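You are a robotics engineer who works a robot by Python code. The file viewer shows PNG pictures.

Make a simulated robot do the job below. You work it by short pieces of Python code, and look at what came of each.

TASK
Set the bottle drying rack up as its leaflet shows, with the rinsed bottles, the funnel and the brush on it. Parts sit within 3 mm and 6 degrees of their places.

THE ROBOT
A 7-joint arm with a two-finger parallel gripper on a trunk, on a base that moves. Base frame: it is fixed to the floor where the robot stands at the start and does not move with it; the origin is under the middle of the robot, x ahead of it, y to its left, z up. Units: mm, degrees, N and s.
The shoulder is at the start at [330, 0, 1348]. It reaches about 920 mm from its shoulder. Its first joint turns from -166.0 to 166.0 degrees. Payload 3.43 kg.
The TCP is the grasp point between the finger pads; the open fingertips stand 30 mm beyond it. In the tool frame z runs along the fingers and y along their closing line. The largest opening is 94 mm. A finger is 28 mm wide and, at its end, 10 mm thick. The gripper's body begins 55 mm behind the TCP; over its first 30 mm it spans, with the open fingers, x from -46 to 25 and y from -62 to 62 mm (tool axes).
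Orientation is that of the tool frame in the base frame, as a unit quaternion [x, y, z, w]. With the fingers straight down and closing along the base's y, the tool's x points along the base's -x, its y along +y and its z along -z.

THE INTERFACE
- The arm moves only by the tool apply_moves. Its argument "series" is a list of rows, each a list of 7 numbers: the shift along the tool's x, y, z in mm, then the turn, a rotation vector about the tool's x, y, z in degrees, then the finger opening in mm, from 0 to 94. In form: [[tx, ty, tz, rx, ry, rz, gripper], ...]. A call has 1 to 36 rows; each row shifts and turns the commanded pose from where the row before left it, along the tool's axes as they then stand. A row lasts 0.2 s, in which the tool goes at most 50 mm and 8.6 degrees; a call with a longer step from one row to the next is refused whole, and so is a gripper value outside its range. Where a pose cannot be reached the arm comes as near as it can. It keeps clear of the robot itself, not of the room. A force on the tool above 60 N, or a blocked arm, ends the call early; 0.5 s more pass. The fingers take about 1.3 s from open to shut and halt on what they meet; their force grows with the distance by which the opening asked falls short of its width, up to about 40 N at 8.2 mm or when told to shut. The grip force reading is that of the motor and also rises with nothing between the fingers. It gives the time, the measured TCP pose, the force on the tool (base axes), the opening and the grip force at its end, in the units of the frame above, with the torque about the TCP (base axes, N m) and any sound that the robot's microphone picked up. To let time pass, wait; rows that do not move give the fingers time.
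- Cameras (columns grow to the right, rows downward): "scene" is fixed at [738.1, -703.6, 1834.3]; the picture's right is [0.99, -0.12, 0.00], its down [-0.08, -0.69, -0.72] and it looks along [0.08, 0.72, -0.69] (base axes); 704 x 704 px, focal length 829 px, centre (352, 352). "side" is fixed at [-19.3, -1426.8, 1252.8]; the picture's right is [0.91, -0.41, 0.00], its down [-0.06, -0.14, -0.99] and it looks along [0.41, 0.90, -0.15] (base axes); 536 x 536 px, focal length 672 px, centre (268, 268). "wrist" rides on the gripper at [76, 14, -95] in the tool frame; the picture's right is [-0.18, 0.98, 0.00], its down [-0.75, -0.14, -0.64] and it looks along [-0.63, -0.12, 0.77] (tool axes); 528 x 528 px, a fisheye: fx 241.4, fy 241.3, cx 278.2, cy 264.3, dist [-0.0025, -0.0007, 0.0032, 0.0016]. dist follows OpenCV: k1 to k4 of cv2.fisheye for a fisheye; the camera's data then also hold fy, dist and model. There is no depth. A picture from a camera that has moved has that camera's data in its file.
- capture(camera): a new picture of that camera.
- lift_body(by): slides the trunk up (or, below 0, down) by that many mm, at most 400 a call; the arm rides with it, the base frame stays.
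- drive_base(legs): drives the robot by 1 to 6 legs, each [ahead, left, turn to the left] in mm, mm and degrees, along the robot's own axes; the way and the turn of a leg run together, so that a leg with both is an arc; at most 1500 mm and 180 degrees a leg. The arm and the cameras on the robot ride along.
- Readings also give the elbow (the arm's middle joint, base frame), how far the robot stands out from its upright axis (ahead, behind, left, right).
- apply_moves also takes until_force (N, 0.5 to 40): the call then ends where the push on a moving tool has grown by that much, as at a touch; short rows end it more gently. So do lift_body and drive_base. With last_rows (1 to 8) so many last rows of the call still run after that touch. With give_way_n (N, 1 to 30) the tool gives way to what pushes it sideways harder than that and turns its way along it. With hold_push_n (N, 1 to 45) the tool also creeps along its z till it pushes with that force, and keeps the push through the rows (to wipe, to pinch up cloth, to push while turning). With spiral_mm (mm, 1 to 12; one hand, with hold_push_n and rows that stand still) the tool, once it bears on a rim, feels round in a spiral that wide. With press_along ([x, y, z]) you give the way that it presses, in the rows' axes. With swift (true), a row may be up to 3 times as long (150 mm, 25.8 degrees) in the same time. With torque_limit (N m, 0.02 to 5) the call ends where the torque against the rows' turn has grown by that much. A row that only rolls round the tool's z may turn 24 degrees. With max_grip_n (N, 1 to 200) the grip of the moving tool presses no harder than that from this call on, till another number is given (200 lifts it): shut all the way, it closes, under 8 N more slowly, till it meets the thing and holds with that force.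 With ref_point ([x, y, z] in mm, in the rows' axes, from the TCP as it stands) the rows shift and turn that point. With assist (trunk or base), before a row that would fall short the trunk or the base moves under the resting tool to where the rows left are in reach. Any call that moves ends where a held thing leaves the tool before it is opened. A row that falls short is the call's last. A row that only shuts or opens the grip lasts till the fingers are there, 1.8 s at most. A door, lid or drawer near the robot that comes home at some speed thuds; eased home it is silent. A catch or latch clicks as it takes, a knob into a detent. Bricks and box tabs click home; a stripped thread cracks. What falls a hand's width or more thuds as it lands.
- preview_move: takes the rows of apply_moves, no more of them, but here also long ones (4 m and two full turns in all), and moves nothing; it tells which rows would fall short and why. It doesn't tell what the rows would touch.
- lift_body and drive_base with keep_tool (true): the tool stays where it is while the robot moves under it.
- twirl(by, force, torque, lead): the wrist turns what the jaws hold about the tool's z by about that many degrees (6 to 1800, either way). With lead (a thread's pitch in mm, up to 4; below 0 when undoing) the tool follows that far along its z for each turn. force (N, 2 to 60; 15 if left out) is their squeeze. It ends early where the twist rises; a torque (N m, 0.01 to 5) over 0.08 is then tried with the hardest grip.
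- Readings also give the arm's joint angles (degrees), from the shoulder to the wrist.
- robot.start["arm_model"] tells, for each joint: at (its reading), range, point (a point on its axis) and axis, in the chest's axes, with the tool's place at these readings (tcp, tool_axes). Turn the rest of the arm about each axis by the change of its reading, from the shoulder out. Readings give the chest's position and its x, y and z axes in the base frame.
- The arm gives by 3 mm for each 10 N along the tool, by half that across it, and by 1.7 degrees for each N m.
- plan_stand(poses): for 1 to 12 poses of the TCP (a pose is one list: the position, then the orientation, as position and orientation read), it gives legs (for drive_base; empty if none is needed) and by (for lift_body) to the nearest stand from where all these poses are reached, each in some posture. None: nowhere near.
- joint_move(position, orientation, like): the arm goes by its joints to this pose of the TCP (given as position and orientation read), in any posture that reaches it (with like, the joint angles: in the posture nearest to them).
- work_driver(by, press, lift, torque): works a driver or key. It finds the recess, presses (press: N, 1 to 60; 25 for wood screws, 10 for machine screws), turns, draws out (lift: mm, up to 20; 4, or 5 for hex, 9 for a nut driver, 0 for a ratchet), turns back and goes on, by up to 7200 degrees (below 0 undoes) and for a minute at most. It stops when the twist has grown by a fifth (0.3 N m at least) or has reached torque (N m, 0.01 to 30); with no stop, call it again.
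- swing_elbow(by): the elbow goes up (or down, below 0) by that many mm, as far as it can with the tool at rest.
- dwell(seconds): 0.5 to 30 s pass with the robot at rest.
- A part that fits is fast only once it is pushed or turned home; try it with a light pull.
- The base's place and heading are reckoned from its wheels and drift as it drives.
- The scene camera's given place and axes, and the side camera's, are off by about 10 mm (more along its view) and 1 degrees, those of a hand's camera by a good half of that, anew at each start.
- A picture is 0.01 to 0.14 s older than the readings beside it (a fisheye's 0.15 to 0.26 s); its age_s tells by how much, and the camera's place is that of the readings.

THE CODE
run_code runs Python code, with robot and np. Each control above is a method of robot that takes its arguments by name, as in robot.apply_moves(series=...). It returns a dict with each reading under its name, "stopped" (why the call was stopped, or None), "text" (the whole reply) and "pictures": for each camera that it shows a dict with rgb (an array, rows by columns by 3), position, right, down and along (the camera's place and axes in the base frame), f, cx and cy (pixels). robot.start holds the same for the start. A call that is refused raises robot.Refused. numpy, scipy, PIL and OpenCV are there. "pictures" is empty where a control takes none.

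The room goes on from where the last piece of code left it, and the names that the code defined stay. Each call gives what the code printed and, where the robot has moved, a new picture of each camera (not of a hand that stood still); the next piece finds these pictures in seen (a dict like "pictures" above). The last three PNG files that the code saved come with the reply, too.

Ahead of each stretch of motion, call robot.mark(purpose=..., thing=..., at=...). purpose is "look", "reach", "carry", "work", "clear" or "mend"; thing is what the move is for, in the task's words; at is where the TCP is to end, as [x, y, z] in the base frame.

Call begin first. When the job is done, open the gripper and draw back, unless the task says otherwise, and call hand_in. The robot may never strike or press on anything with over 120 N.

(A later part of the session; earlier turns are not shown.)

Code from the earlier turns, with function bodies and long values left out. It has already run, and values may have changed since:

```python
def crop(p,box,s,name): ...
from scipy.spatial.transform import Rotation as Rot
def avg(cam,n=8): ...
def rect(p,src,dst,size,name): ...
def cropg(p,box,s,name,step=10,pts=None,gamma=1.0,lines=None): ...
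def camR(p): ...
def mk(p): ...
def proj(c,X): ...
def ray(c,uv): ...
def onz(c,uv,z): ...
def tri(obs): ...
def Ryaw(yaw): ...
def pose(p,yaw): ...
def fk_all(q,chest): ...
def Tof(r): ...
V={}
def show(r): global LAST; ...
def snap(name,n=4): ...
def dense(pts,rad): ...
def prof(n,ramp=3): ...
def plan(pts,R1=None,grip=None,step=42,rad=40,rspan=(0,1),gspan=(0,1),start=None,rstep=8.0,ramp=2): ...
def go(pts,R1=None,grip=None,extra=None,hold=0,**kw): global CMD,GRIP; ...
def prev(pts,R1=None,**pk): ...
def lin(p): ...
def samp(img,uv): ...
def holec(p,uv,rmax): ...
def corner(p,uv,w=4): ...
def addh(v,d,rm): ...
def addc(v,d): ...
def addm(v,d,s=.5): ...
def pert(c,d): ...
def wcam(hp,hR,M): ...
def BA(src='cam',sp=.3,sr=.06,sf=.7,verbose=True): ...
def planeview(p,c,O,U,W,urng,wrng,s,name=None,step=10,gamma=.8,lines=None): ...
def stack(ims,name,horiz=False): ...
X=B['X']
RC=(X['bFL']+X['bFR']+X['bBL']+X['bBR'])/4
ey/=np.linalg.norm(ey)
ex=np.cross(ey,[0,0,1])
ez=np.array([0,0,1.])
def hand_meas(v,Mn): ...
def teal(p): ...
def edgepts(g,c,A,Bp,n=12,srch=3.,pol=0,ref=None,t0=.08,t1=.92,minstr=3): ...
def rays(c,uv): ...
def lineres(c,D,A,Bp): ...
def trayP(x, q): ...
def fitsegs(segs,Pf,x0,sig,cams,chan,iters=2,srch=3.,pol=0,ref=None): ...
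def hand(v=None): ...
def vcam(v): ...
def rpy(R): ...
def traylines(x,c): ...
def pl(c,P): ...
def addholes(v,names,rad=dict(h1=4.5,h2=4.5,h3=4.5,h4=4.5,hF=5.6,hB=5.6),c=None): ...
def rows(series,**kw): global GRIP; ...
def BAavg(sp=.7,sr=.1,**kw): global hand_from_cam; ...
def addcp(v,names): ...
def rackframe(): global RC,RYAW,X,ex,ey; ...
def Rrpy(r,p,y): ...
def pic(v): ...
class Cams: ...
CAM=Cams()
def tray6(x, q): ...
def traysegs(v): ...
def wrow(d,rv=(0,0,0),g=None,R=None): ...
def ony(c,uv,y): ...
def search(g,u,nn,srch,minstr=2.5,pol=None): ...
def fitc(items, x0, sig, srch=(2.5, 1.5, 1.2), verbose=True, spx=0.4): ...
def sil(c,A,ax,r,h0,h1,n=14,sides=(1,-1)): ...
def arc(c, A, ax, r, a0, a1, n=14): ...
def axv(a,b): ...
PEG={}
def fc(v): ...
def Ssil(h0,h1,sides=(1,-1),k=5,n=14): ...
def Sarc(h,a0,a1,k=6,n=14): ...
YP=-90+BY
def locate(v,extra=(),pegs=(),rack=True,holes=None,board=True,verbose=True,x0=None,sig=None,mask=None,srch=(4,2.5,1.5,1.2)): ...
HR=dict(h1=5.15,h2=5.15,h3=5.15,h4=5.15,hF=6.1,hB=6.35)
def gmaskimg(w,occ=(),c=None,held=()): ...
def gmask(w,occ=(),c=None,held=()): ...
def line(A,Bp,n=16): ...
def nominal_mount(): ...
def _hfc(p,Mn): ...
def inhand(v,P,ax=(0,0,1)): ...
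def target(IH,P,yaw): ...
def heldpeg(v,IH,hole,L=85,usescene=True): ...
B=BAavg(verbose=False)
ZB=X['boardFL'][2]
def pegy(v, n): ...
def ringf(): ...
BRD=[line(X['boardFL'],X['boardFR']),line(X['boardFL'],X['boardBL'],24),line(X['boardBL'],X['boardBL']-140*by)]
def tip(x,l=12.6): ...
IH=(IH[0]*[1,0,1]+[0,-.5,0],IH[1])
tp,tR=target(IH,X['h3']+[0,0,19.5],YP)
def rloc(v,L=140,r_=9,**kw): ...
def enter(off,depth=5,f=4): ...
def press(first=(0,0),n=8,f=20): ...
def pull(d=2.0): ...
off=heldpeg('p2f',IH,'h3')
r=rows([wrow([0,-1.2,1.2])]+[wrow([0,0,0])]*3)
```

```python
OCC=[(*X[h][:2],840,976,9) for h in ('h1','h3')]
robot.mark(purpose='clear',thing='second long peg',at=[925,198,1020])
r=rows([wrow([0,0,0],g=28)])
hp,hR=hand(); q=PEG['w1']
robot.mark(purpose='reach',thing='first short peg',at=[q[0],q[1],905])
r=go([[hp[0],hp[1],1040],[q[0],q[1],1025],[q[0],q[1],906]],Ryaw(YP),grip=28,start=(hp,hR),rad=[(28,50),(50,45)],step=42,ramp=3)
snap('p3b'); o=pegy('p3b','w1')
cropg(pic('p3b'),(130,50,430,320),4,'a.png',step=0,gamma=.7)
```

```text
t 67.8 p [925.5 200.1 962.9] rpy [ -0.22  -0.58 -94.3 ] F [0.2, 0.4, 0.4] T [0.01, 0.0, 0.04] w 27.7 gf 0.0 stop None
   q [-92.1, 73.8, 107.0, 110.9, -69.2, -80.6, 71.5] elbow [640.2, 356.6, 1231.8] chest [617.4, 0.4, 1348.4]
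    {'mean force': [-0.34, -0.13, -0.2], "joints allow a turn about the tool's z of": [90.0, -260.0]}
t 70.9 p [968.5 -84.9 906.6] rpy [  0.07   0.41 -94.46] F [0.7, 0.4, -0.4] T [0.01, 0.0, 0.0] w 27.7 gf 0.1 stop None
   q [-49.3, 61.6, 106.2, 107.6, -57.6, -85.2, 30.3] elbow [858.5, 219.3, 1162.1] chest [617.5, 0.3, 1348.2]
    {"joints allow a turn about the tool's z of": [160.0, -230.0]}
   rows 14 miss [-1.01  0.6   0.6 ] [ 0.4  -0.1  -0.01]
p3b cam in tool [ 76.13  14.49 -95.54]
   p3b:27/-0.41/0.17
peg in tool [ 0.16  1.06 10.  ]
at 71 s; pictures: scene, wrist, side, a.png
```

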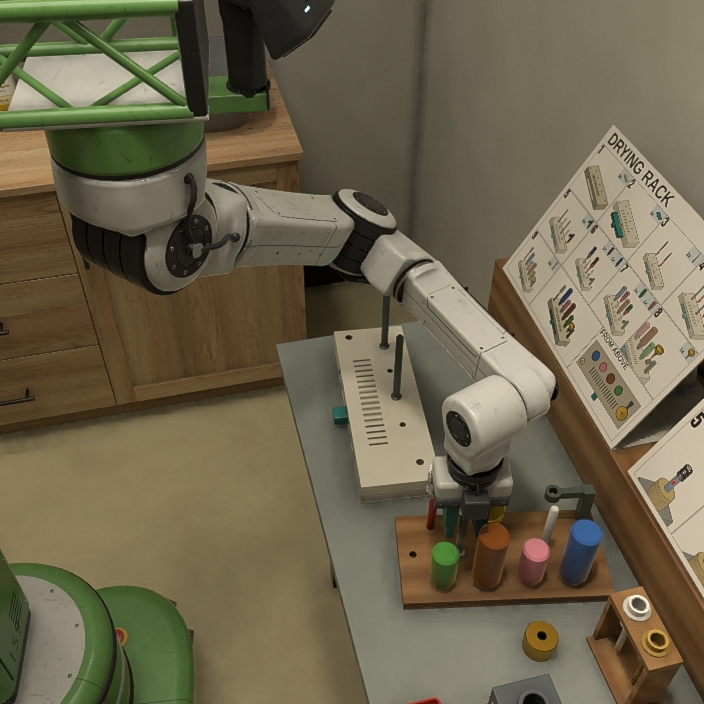

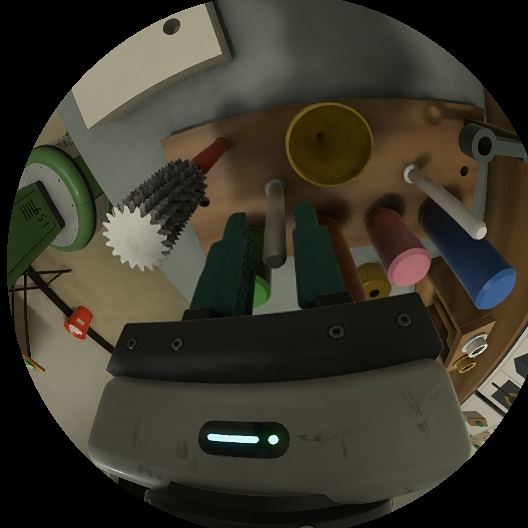

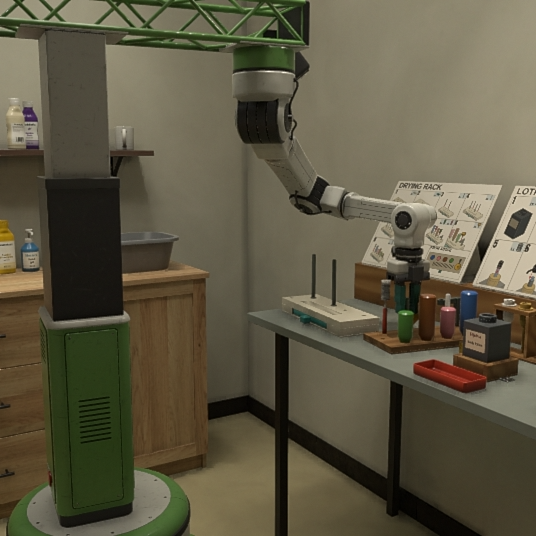

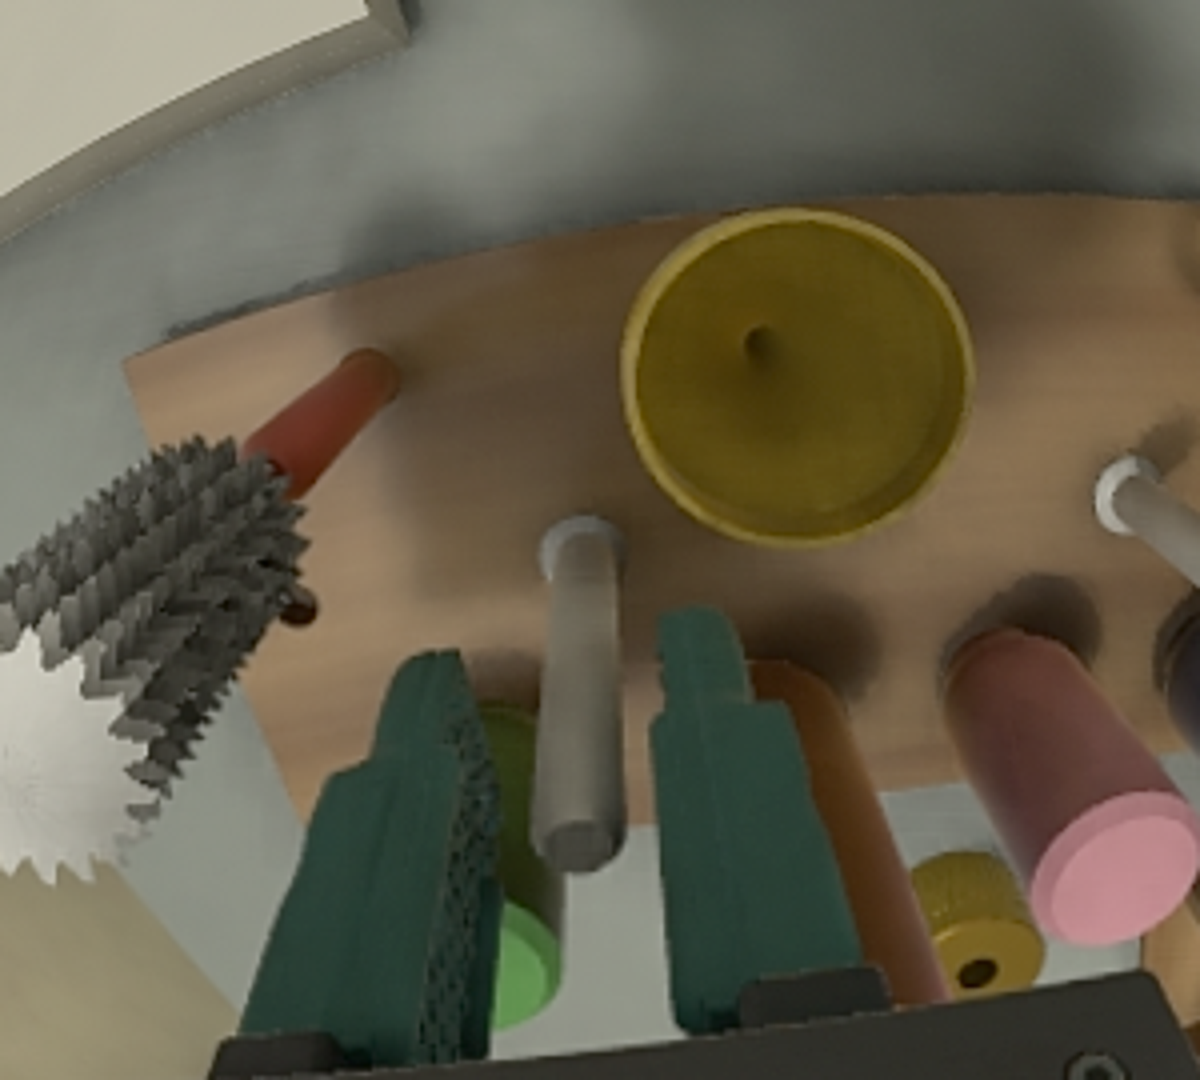

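```python
r=rows([[0,o[1]*.8,0,0,0,0,20],[0,0,0,0,0,0,0]])
snap('p3c'); HOLES=['hF']
E=locate('p3c',pegs=['w2'],extra=BRD[:2],mask=gmask(11,[(938,-38,815,951,13),(1012,-49,840,866,26)],vcam('p3c')))
assert 9<r['width']<13
hp,hR=hand('p3c'); IH=inhand('p3c',np.r_[PEG['w1'][:2],ZB]); print(IH); IH=(IH[0]*[1,0,1]+[-.3,-.45,0],IH[1])
tp,tR=target(IH,X['h2']+[0,0,19.5],YP); print(tp)
robot.mark(purpose='carry',thing='first short peg',at=(tp-[0,0,22]).tolist())
r=go([[hp[0],hp[1],1030],[972,235,1030],[tp[0],tp[1],1010],tp],tR,start=(hp,hR),rad=[(35,35),(60,28),(28,30)],step=40,ramp=3)
snap('p3d'); HOLES=['h4','hF','hB']
E=rloc('p3d',L=106); off=heldpeg('p3d',IH,'h2',L=55); print(off)
cropg(pic('p3d'),(130,30,400,300),4.5,'a.png',step=0,gamma=.9,pts=E)
u=proj(CAM['p1d:scene'],X['h2']+[0,0,20]).astype(int); cropg(pic('p3d:scene'),(u[0]-30,u[1]-40,u[0]+30,u[1]+25),13,'b.png')
```

```text
t 72.1 p [970.7 -85.5 907.5] rpy [ -0.1    0.4  -94.46] F [0.0, -0.7, 0.7] T [-0.02, 0.02, -0.03] w 10.8 gf 40.6 stop None
   q [-49.2, 61.6, 106.1, 107.4, -57.8, -85.2, 30.5] elbow [858.5, 219.3, 1162.1] chest [617.4, 0.3, 1348.2]
    {"joints allow a turn about the tool's z of": [160.0, -240.0]}
p3c cam in tool [ 76.75  12.16 -94.28]
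   p3c:16/-0.09/0.15 p3c:12/-0.14/0.14 p3c:3/-0.23/0.04 p3c:2/-0.58/0.03 p3c:28/-0.17/0.15 p3c:7/-0.22/0.12 p3c:18/0.42/0.40
p3c hand [970.39 -86.09 908.19] [  0.11   0.44 -94.43] corr [ 0.43 -0.22  0.95 -0.02 -0.09  0.02] sd [0.15 0.14 0.31]
(array([-0.19, -1.11, 92.74]), array([ 0.01,  0.  , -1.  ]))
[923.81 257.19 952.99]
t 76.0 p [923.9 256.3 951.3] rpy [  0.07   0.41 -94.46] F [0.3, -0.4, -0.3] T [0.01, 0.03, 0.01] w 10.8 gf 39.9 stop None
   q [-95.9, 73.5, 106.2, 104.5, -69.1, -79.2, 81.4] elbow [616.1, 351.5, 1232.3] chest [618.5, -0.5, 1347.8]
    {"joints allow a turn about the tool's z of": [90.0, -280.0]}
   rows 17 miss [ 0.09 -0.89 -1.69] [-0.02  0.05 -0.01]
p3d cam in tool [ 76.11  13.08 -94.15]
   p3d:24/-0.04/0.09 p3d:22/0.00/0.12 p3d:12/0.08/0.07 p3d:14/-0.00/0.07
p3d hand [924.39 256.06 950.6 ] [  0.14   0.49 -94.36] corr [ 0.97  0.44 -0.37  0.02 -0.05  0.12] sd [0.21 0.21 0.25]
  rigid tip-hole [ 0.64 -1.04  4.51] tilt [-0.04 -0.05]
   p3d:9/0.01/0.15 p3d:13/-0.09/0.30 p3d:14/-0.09/0.54
  wrist tip-hole [ 0.4  -2.42  4.52] [-0.04 -0.04  5.88  9.17]
   p3d:10/-0.01/0.15 p3d:10/-0.18/0.47 p3d:12/0.03/0.22 p3d:scene:25/0.03/0.46 p3d:scene:2/0.56/0.31 p3d:scene:6/0.75/0.11 p3d:side:10/-0.01/0.19
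  all   tip-hole [ 1.09 -1.04  6.01] [-0.03 -0.05  6.01  8.75]
[ 0.75 -1.73  5.27]
at 76 s; pictures: scene, wrist, side, a.png, b.png
```

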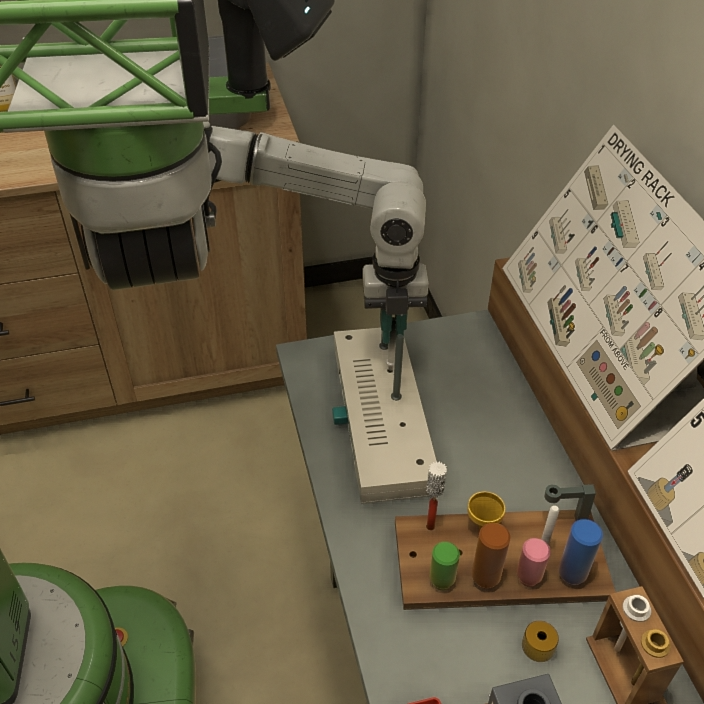

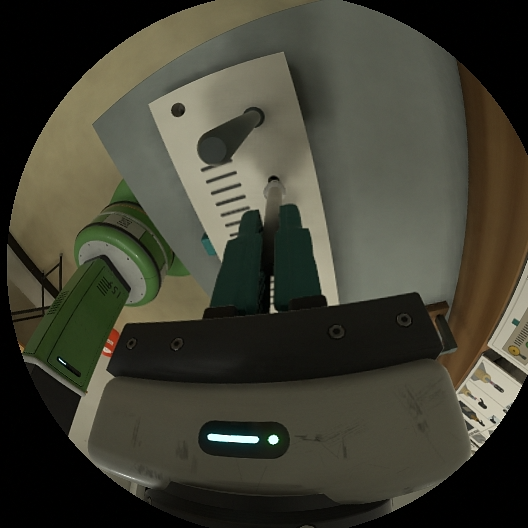

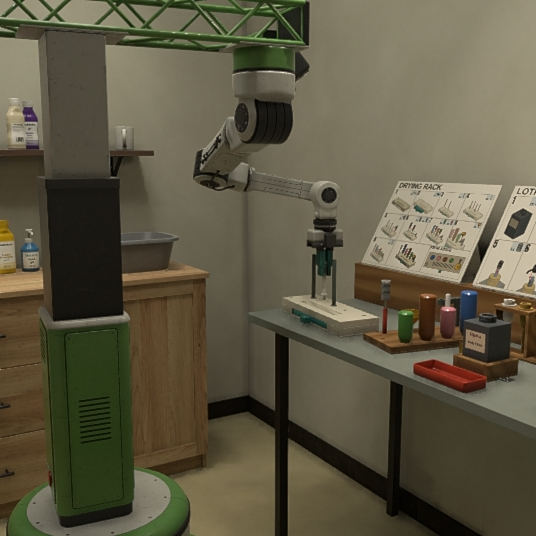

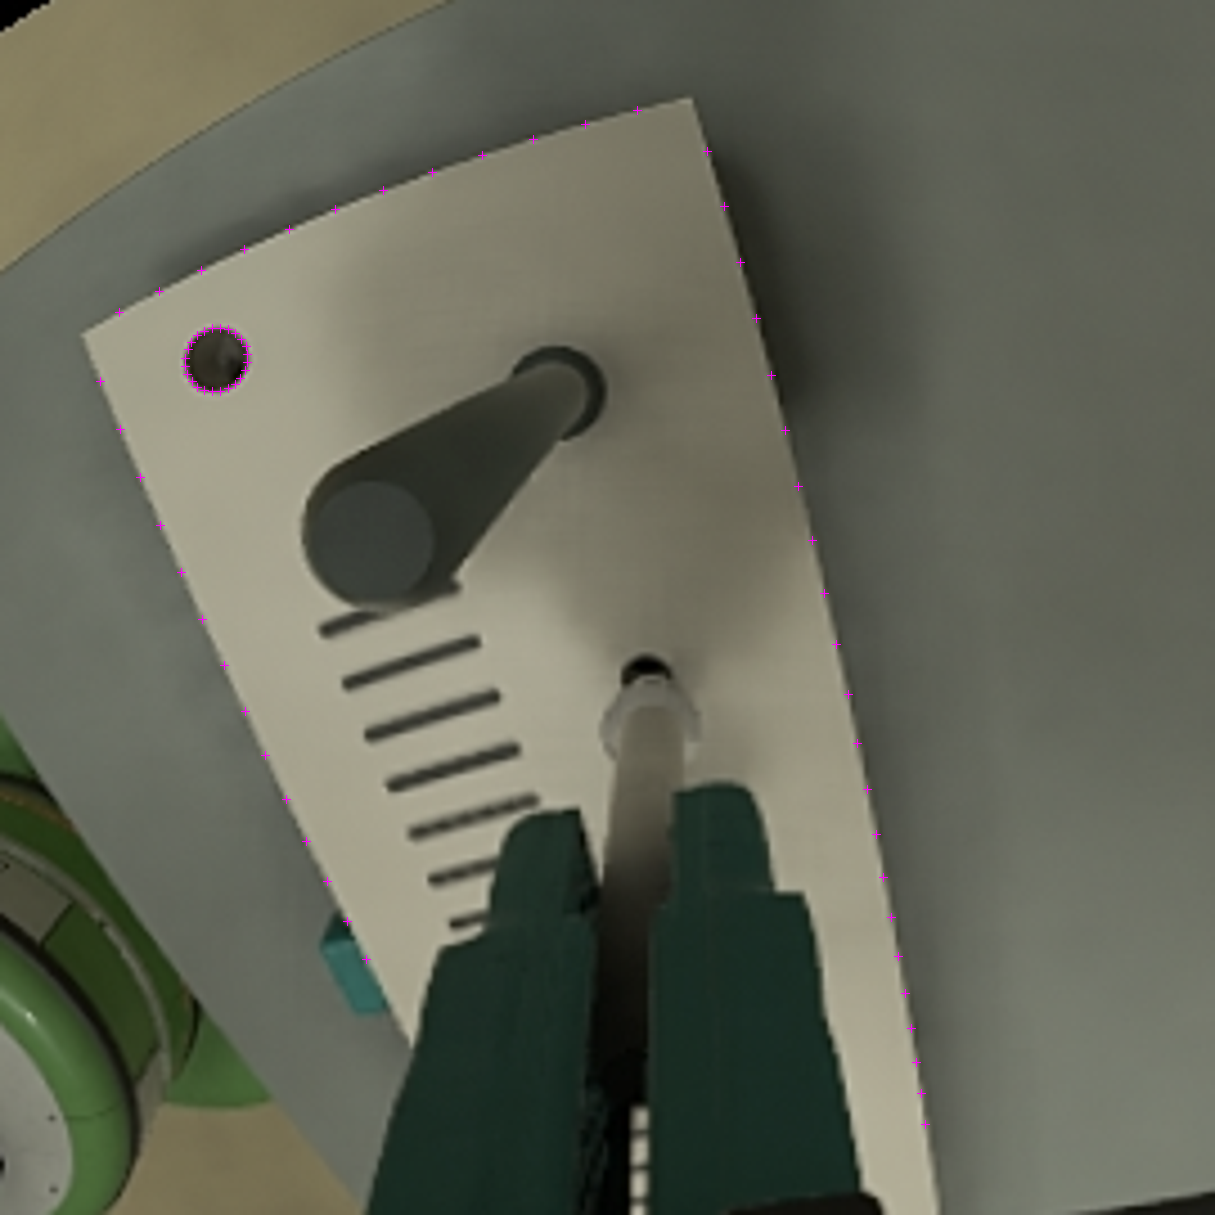

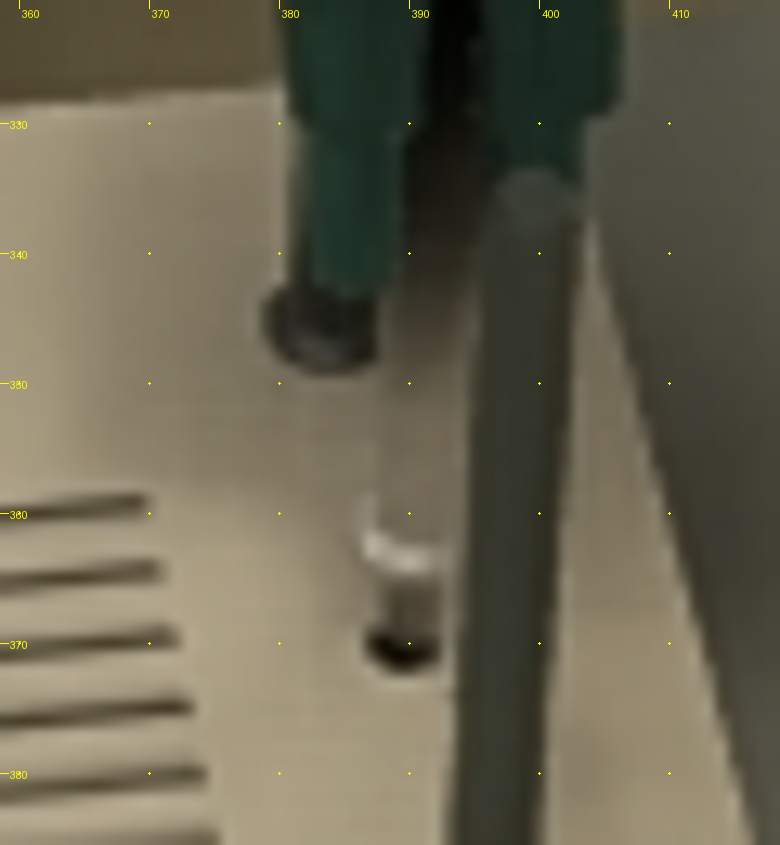

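```python
robot.mark(purpose='work',thing='first short peg into its hole',at=(tp-[0,0,22]).tolist())
r=enter(np.array([.6,-1.3,4.8]))
def rigid(v,IH,hole,l=12.6):
    hp,hR=hand(v); P=hp+hR.apply(IH[0]); a=hR.apply(IH[1]); o=P-a*l-(X[hole] if isinstance(hole,str) else hole)
    print('  rigid tip-hole',o,'tilt',np.degrees(a[:2]/a[2])); return o
snap('p3e'); E=rloc('p3e',L=106,verbose=False); off=rigid('p3e',IH,'h2')
```

```text
t 77.2 p [922.6 257.1 941.8] rpy [  0.4    0.26 -94.46] F [2.5, -0.1, 0.4] T [-0.12, -0.17, 0.0] w 10.8 gf 40.2 stop None
   q [-96.4, 72.6, 106.9, 103.6, -68.3, -78.1, 82.3] elbow [615.5, 351.2, 1223.8] chest [618.5, -0.6, 1347.8]
    {"joints allow a turn about the tool's z of": [90.0, -280.0]}
p3e cam in tool [ 78.46  13.42 -94.16]
p3e hand [922.59 258.36 941.72] [  0.47   0.34 -94.36] corr [ 0.13  0.85  0.21  0.04 -0.01  0.09] sd [0.19 0.19 0.23]
  rigid tip-hole [-0.58  0.95 -4.37] tilt [-0.35  0.12]
at 77 s; pictures: scene, wrist, side
```

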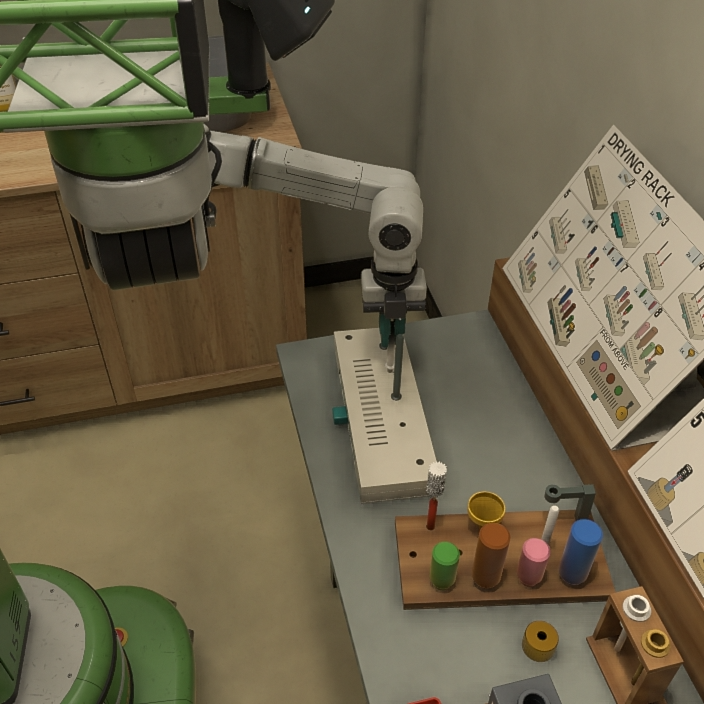

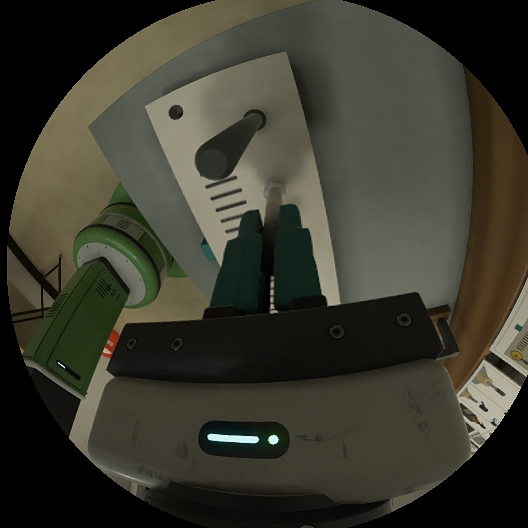

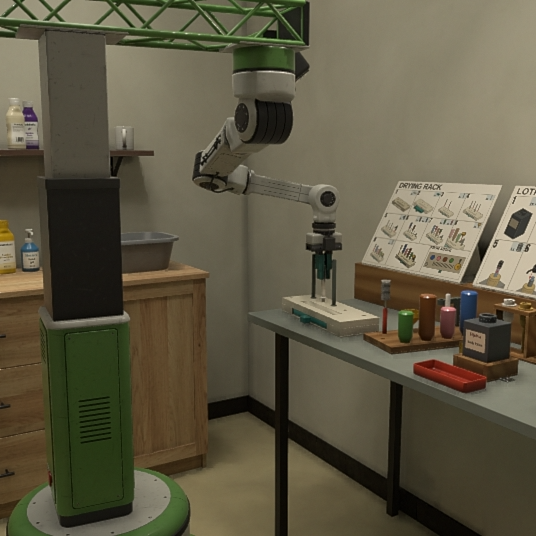

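```python
r=press((1.2,-.3),n=10)
snap('p3f'); E=rloc('p3f',L=106,verbose=False); off=rigid('p3f',IH,'h2')
if r.get('heard')=='snap' and r['stopped']: r=pull(2.4)
```

```text
t 80.2 p [923.9 257.3 928.9] rpy [ -0.01   0.32 -94.46] F [-0.7, -0.1, 1.4] T [-0.12, 0.03, -0.01] w 10.8 gf 40.1 stop stopped in row 13: the force on the tool changed by as much as was asked; the commanded pose now lies on the row's line, as far along as the tool got
   q [-95.7, 72.1, 108.2, 102.2, -67.8, -77.0, 82.4] elbow [619.8, 353.3, 1222.4] chest [618.5, -0.5, 1348.1]
    {"joints allow a turn about the tool's z of": [90.0, -290.0], 'heard': 'snap', 'stopped in row 13': "the force on the tool changed by as much as was asked; the commanded pose now lies on the row's line, as far along as the tool got"}
p3f cam in tool [ 77.01  13.38 -95.17]
p3f hand [923.85 258.05 928.41] [  0.06   0.36 -94.34] corr [ 0.2   1.08 -0.73  0.01 -0.03  0.1 ] sd [0.17 0.17 0.23]
  rigid tip-hole [ -0.06   0.72 -17.68] tilt [0.06 0.08]
t 81.3 p [924.4 257.2 929. ] rpy [ -0.34   0.31 -94.3 ] F [-3.3, -0.1, -5.8] T [-0.05, 0.2, 0.01] w 10.8 gf 40.3 stop None
   q [-95.4, 72.1, 108.1, 102.0, -67.8, -77.2, 82.3] elbow [618.8, 353.5, 1225.9] chest [618.5, -0.4, 1348.3]
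    {'mean force': [-2.07, -0.72, -5.46], "joints allow a turn about the tool's z of": [90.0, -280.0]}
at 81 s; pictures: scene, wrist, side
```

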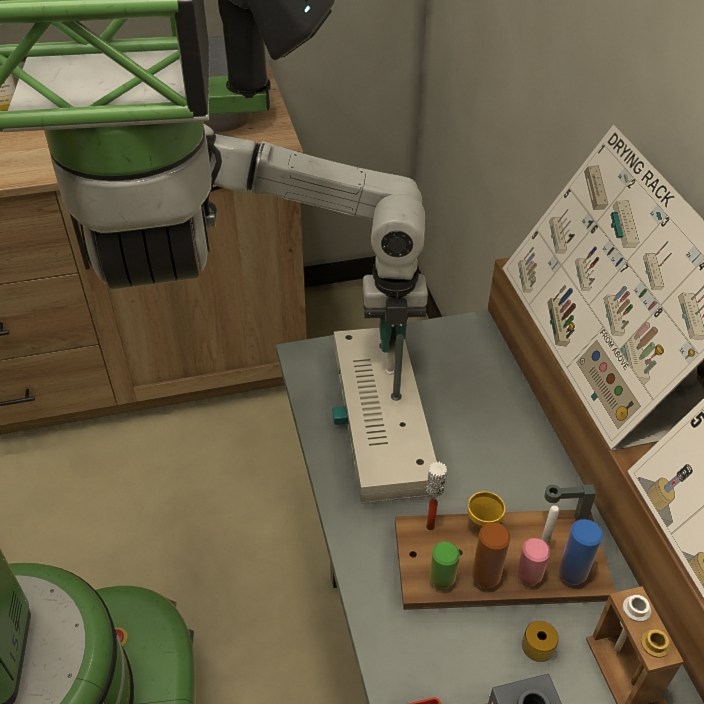

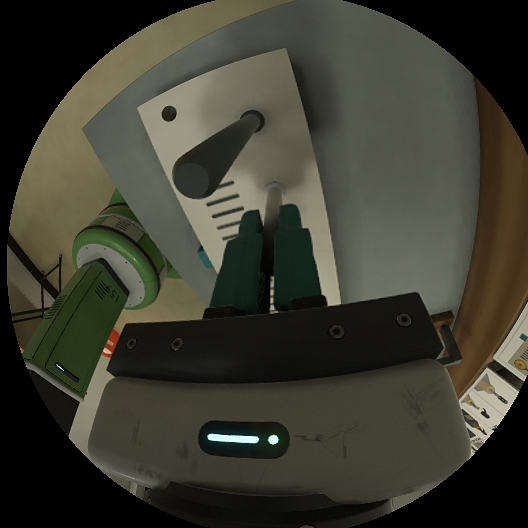

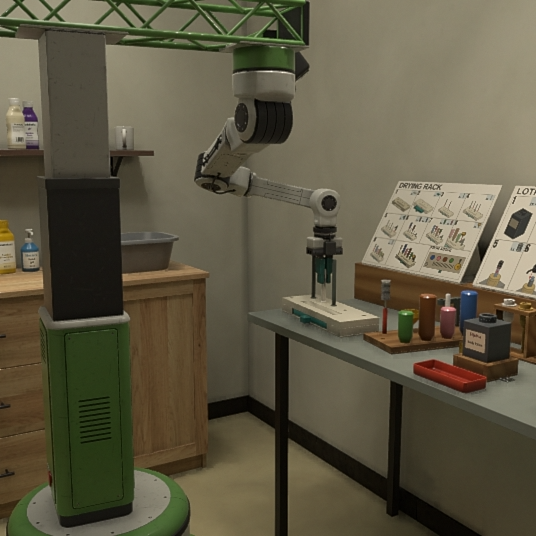

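```python
OCC+=[(*X['h2'][:2],840,938,9)]
robot.mark(purpose='clear',thing='first short peg',at=[924,258,1010])
r=rows([wrow([0,0,0],g=28)])
hp,hR=hand(); q=PEG['w2']; q[:2]=[1088.5,-94.5]
robot.mark(purpose='reach',thing='second short peg',at=[q[0],q[1],906])
r=go([[hp[0],hp[1],1035],[q[0],q[1],1010],[q[0],q[1],906]],Ryaw(YP),grip=28,start=(hp,hR),rad=[(38,45),(60,45)],step=44,ramp=3)
snap('p4b'); o=pegy('p4b','w2')
cropg(pic('p4b'),(130,50,430,320),4,'a.png',step=0,gamma=.7)
```

```text
t 82.5 p [923.  257.1 929.1] rpy [ -0.42   0.39 -94.46] F [-0.2, -0.1, -0.1] T [-0.01, -0.02, -0.02] w 27.6 gf 0.1 stop None
   q [-95.3, 72.1, 108.1, 101.7, -67.9, -77.3, 82.4] elbow [621.2, 349.4, 1224.0] chest [618.5, -0.5, 1348.3]
    {'mean force': [-0.49, -0.21, 0.08], "joints allow a turn about the tool's z of": [90.0, -290.0]}
t 86.3 p [1090.1  -95.3  909.6] rpy [  0.47   0.34 -94.37] F [0.1, -0.3, 0.2] T [-0.03, 0.01, 0.03] w 27.6 gf 0.1 stop None
   q [-37.3, 64.1, 96.8, 83.5, -64.2, -81.0, 44.3] elbow [905.5, 170.0, 1183.4] chest [617.7, 0.5, 1348.9]
    {"joints allow a turn about the tool's z of": [130.0, -250.0]}
   rows 16 miss [ 1.6 -0.8  3.6] [ 0.3  -0.5   0.08]
p4b cam in tool [ 77.98  13.72 -94.73]
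   p4b:28/0.02/0.33
peg in tool [ 0.48 -1.13  9.99]
at 86 s; pictures: scene, wrist, side, a.png
```

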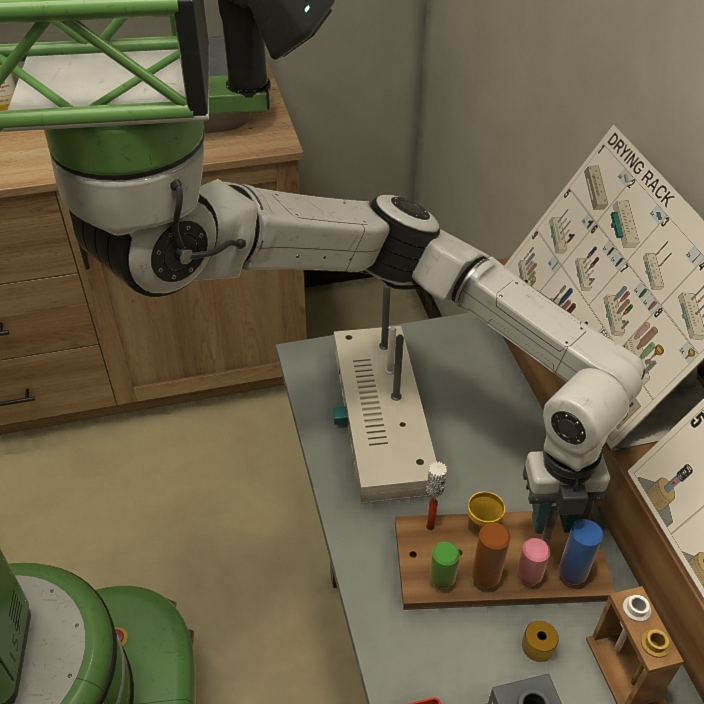

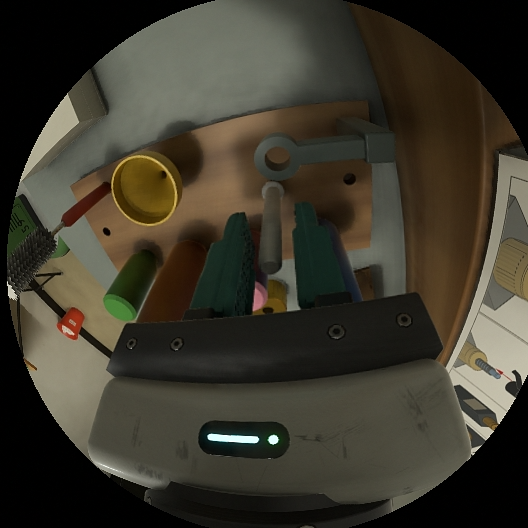

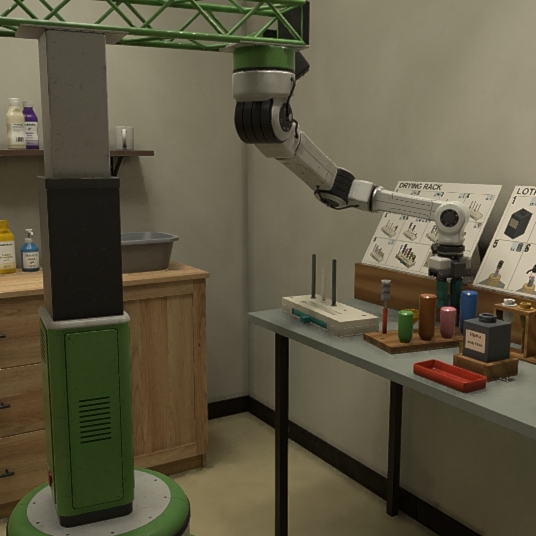

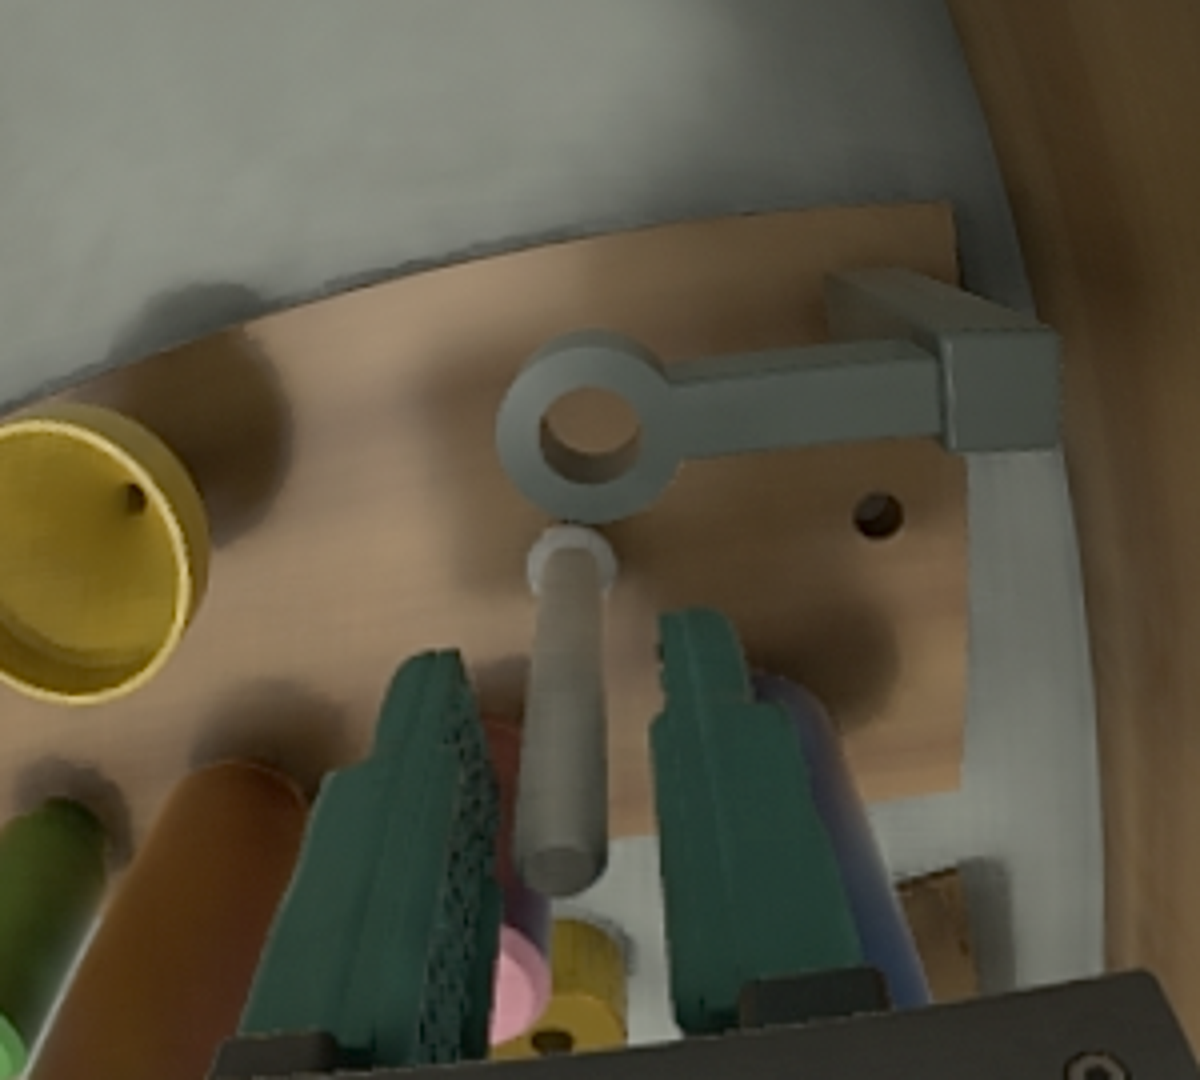

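```python
r=rows([[0,o[1]*.7,2,0,0,0,20],[0,0,0,0,0,0,0]])
snap('p4c'); assert 9<r['width']<13
def collar_in_tool(v,z,L=55):
    m=dict(mask=gmask(V[v]['w'])); cf=lambda x:B['M']
    ax=lambda x:-axv(x[3],x[4])
    it=[(v,cf,lambda x,c:sil(c,x[:3],ax(x),x[5],25,L),m),(v,cf,lambda x,c:arc(c,x[:3]+4*ax(x),ax(x),x[6],-115,115,24))]
    x,sd,E=fitc(it,[0,0,z,0,0,5.9,8.9],[2,2,.05,.15,.15,.3,.15],srch=(3,2,1.3)); print('  collar in tool',x); return x
hp,hR=hand('p4c'); print(hp,rpy(hR))
IH=inhand('p4c',np.r_[PEG['w2'][:2],ZB]); print(IH)
x=collar_in_tool('p3c',91.7); x=collar_in_tool('p4c',IH[0][2])
IH=(x[:3].copy(),IH[1])
tp,tR=target(IH,X['h4']+[0,0,19.5],YP); print(tp)
robot.mark(purpose='carry',thing='second short peg',at=(tp-[0,0,22]).tolist())
r=go([[hp[0],hp[1],1035],[tp[0],tp[1],1005],tp],tR,start=(hp,hR),rad=[(35,35),(70,40)],step=40,ramp=3)
snap('p4d'); HOLES=['hF','hB']
E=rloc('p4d',L=106); off=rigid('p4d',IH,'h4'); heldpeg('p4d',IH,'h4',L=55)
cropg(pic('p4d'),(130,0,400,300),4.5,'a.png',step=0,gamma=.9,pts=E)
```

```text
t 87.1 p [1088.4  -94.4  909. ] rpy [  0.23   0.41 -94.3 ] F [-0.4, 0.2, 1.0] T [0.0, 0.04, 0.0] w 10.7 gf 40.3 stop None
   q [-37.3, 64.0, 97.0, 83.5, -64.1, -81.0, 44.4] elbow [902.4, 169.8, 1183.4] chest [617.6, 0.6, 1348.9]
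    {"joints allow a turn about the tool's z of": [130.0, -250.0]}
p4c cam in tool [ 77.52  14.15 -92.69]
[1088.56  -94.55  908.04] [  0.32   0.39 -94.35]
(array([-0.59, -0.58, 92.59]), array([ 0.01,  0.01, -1.  ]))
   p3c:9/0.03/0.25 p3c:24/-0.08/0.24
  collar in tool [-1.12 -0.44 91.7   0.   -0.    5.81  9.07]
   p4c:8/0.09/0.32 p4c:24/-0.04/0.26
  collar in tool [-1.49 -0.44 92.59  0.   -0.01  5.81  9.08]
[925.07 138.18 952.85]
t 90.5 p [925.3 140.4 950.6] rpy [  0.31   0.34 -94.46] F [-0.6, -0.3, 0.9] T [-0.01, 0.03, 0.0] w 10.7 gf 39.9 stop None
   q [-86.4, 72.2, 109.6, 115.6, -64.7, -80.8, 60.0] elbow [672.4, 348.7, 1221.8] chest [617.6, 0.7, 1348.5]
    {"joints allow a turn about the tool's z of": [70.0, -260.0]}
   rows 14 miss [ 0.23  2.22 -2.25] [-0.06  0.02 -0.01]
p4d cam in tool [ 77.15  12.9  -94.18]
   p4d:24/-0.00/0.11 p4d:20/-0.03/0.06
p4d hand [926.01 140.17 948.99] [  0.47   0.35 -94.32] corr [ 1.09  0.01 -1.34 -0.02 -0.06  0.11] sd [0.21 0.8  0.24]
  rigid tip-hole [1.2  1.88 3.04] tilt [-0.14  0.06]
  rigid tip-hole [1.2  1.88 3.04] tilt [-0.14  0.06]
   p4d:9/0.00/0.18 p4d:13/-0.09/0.20 p4d:13/-0.14/0.36
  wrist tip-hole [1.02 1.46 3.05] [-0.16  0.07  5.94  9.14]
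   p4d:9/0.07/0.21 p4d:13/-0.14/0.20 p4d:13/-0.06/0.39 p4d:scene:25/-0.10/0.57 p4d:scene:2/0.47/0.24 p4d:scene:6/0.04/0.21 p4d:side:10/0.06/0.21
  all   tip-hole [1.25 2.28 4.85] [0.12 0.02 6.14 9.06]
at 91 s; pictures: scene, wrist, side, a.png
```

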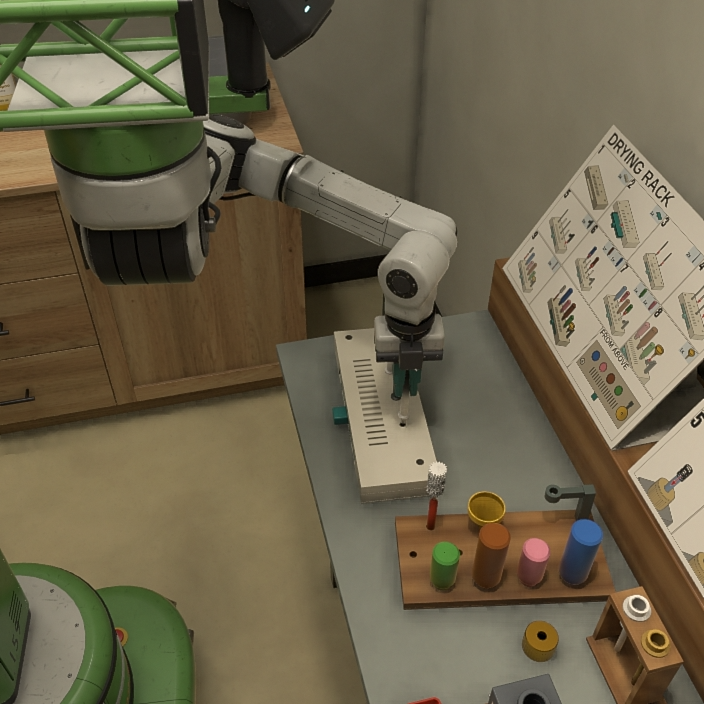

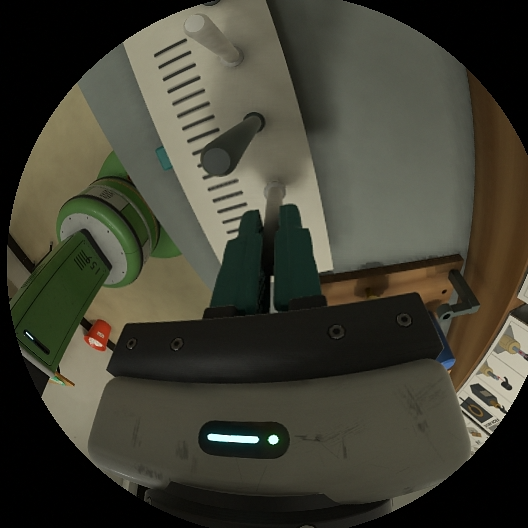

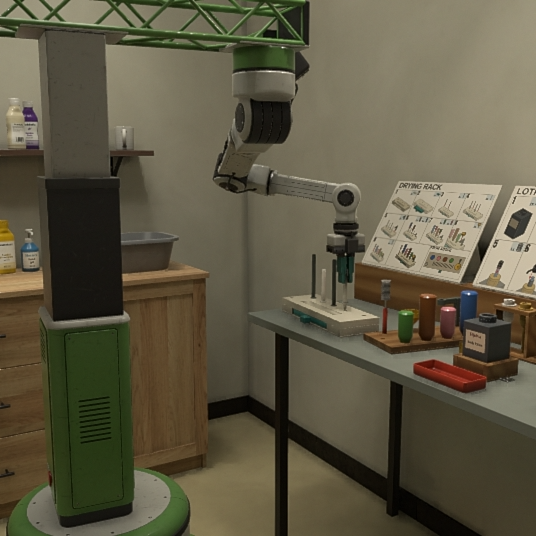

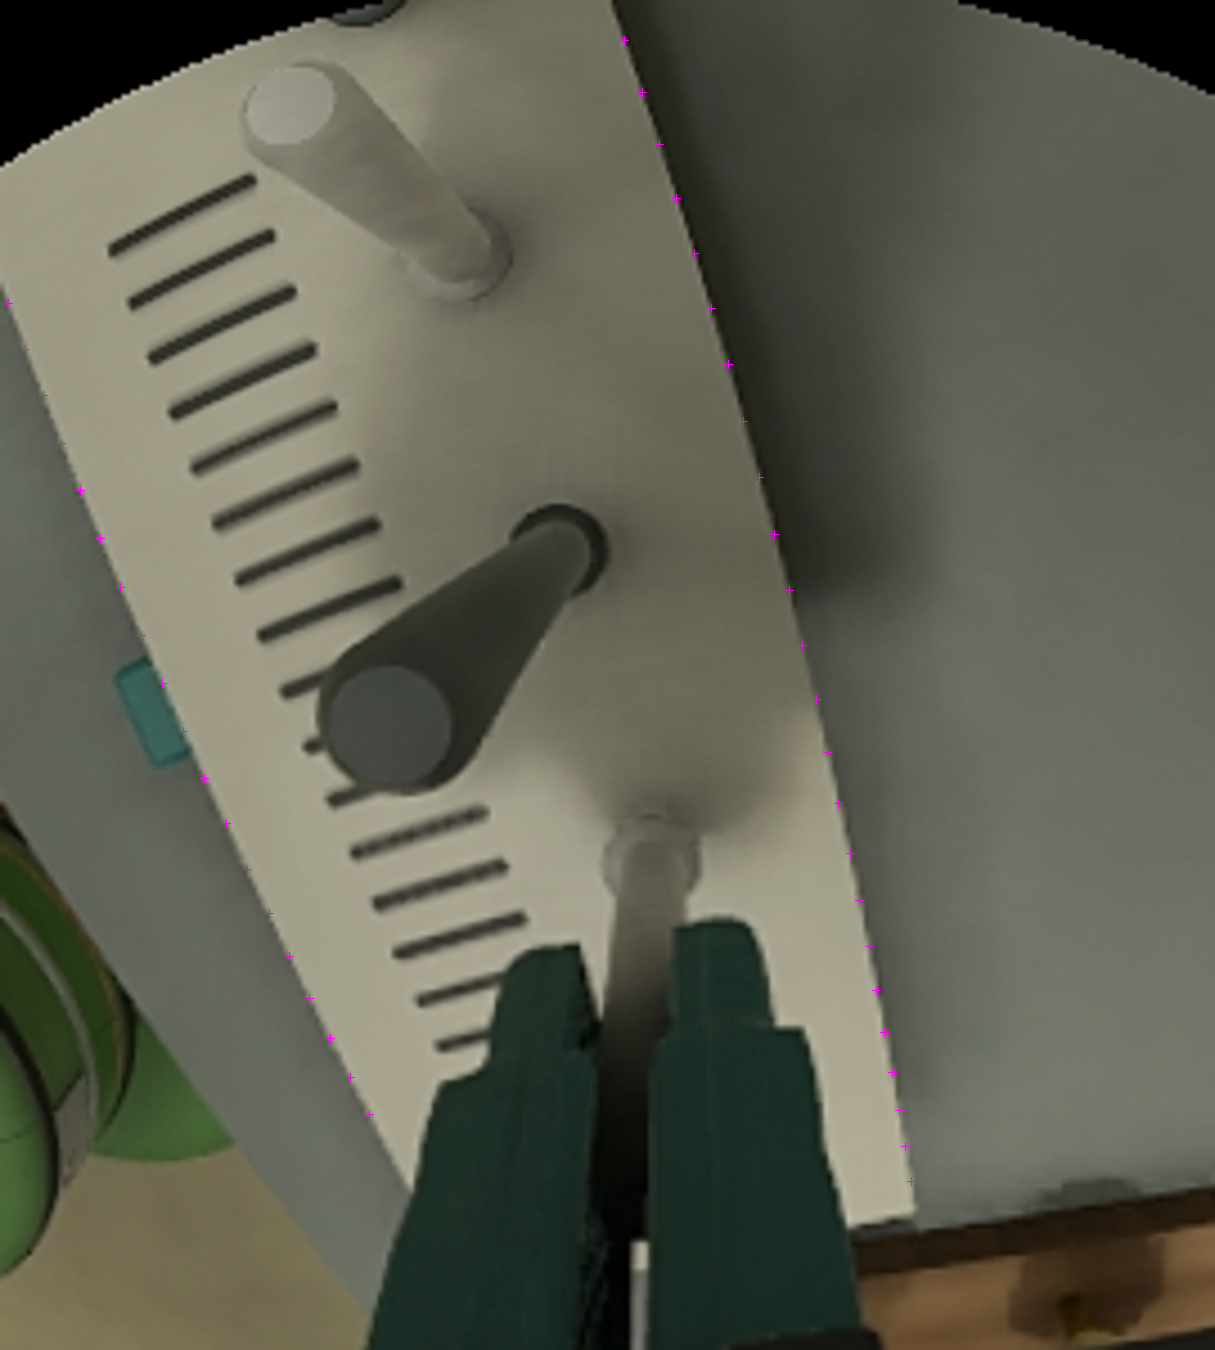

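```python
def slitf(p):
    y0,pitch,hw=p[:3]; P=[];T=[]
    for k in range(16):
        for s in (1,-1):
            for u in (-32,-22,-12):
                P.append(RC+u*ex+(y0+(k-7.5)*pitch+s*hw)*ey); T.append(-s*ex)
    return np.array(P),np.array(T)
for v in ('v3','p2d','p3d','p2f'):
    c=vcam(v); m=gmask(V[v]['w'],OCC if v!='v3' else (),c)
    for pol in (1,-1):
        x,sd,E=fitc([(v,fc(v),lambda x,c:slitf(x),dict(mask=m,pol=pol,minstr=8))],[0,12,1.2],[2,.2,.5],srch=(2,1.2)); print(v,pol,np.round(x,3).tolist())
```

```text
v3:94/-0.00/0.18
v3 1 [-0.047, 12.295, 1.586]
   v3:21/0.08/0.36
v3 -1 [0.056, 12.101, -0.353]
   p2d:63/-0.01/0.10
p2d 1 [0.419, 12.223, 1.661]
   p2d:31/0.00/0.09
p2d -1 [-2.326, 12.233, 1.055]
   p3d:21/-0.03/0.10
p3d 1 [0.681, 12.199, 1.685]
   p3d:10/0.30/0.85
p3d -1 [-1.378, 12.085, 0.898]
   p2f:58/-0.01/0.11
p2f 1 [0.237, 12.239, 1.631]
   p2f:29/0.00/0.12
p2f -1 [-2.449, 12.241, 1.047]
at 91 s; pictures: none, as the robot has not moved
```

```python
_loc_src=None
def locate(v,extra=(),pegs=(),rack=True,holes=None,verbose=True,mask=None,srch=(3,2,1.5,1.2)):
    hp,hRm=hand_meas(v,B['Mn'])
    H=lambda x:(hp+x[:3],Rot.from_rotvec(np.radians(x[3:6])).as_matrix()@hRm)
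    cf=lambda x:wcam(*H(x),B['M']); items=[]; o=dict(mask=mask or gmask(V[v]['w']),minstr=5)
    if rack:
        for n in (holes if holes is not None else HOLES):
            items.append((v,cf,(lambda C,r:lambda x,c:arc(c,C,ez,r,0,345,24))(X[n].copy(),HR[n]),dict(o,pol=1,minstr=12)))
        for a,b,n in (('bFR','bBR',20),('bBR','bBL',30),('bBL','bFL',20),('bFL','bFR',30)): items.append((v,cf,line(X[a],X[b],n),dict(o,pol=-1,minstr=8)))
        SL=slitf([.2,12.267,1.63]); items.append((v,cf,lambda x,c:SL,dict(o,pol=1,minstr=8)))
    for n in pegs:
        q=PEG[n]; L=(135 if n[0]=='g' else 98)
        items.append((v,cf,(lambda q,L:lambda x,c:sil(c,q[:3],axv(q[3],q[4]),q[5],15,L-6))(q,L),o))
    for f in extra: items.append((v,cf,f,o))
    x,sd,E=fitc(items,np.zeros(6),[.8,.8,.8,.1,.1,.1],srch=srch,verbose=verbose)
    B['hands'][v]=H(x); B['cams'][v]=cf(x); print(v,'hand',H(x)[0],rpy(Rot.from_matrix(H(x)[1])),'corr',x,'sd',sd[:3]); return E[v]
E=rloc('p4d',L=106); off=rigid('p4d',IH,'h4')
assert np.linalg.norm(off[:2])<4
robot.mark(purpose='work',thing='second short peg into its hole',at=(tp-[0,0,22]).tolist())
r=rows([wrow([-off[0]*.9,-off[1]*.9,-.8])]+[wrow([0,0,-2.5])]*3,until_force=4)
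snap('p4e'); E=rloc('p4e',L=106,verbose=False); off=rigid('p4e',IH,'h4')
```

```text
p4d:1/0.43/0.00 p4d:24/-0.10/0.14 p4d:21/-0.17/0.08 p4d:56/0.03/0.20
p4d hand [925.97 140.89 949.46] [  0.51   0.34 -94.34] corr [ 1.04  0.73 -0.86 -0.03 -0.1   0.09] sd [0.21 0.19 0.18]
  rigid tip-hole [1.22 2.58 3.52] tilt [-0.18  0.07]
t 91.7 p [923.5 137.9 942.4] rpy [  0.23   0.41 -94.37] F [-2.1, -0.2, 0.5] T [-0.03, 0.06, -0.01] w 10.7 gf 39.8 stop None
   q [-86.2, 71.5, 110.4, 115.2, -63.8, -80.5, 59.8] elbow [674.1, 346.9, 1218.6] chest [617.5, 0.7, 1348.6]
    {"joints allow a turn about the tool's z of": [80.0, -260.0]}
p4e cam in tool [ 77.    13.49 -93.19]
p4e hand [924.89 138.31 942.58] [  0.37   0.34 -94.3 ] corr [ 1.63  0.88  0.82 -0.01 -0.08  0.11] sd [0.19 0.18 0.17]
  rigid tip-hole [-0.12  0.04 -3.36] tilt [-0.04  0.05]
at 92 s; pictures: scene, wrist, side
```

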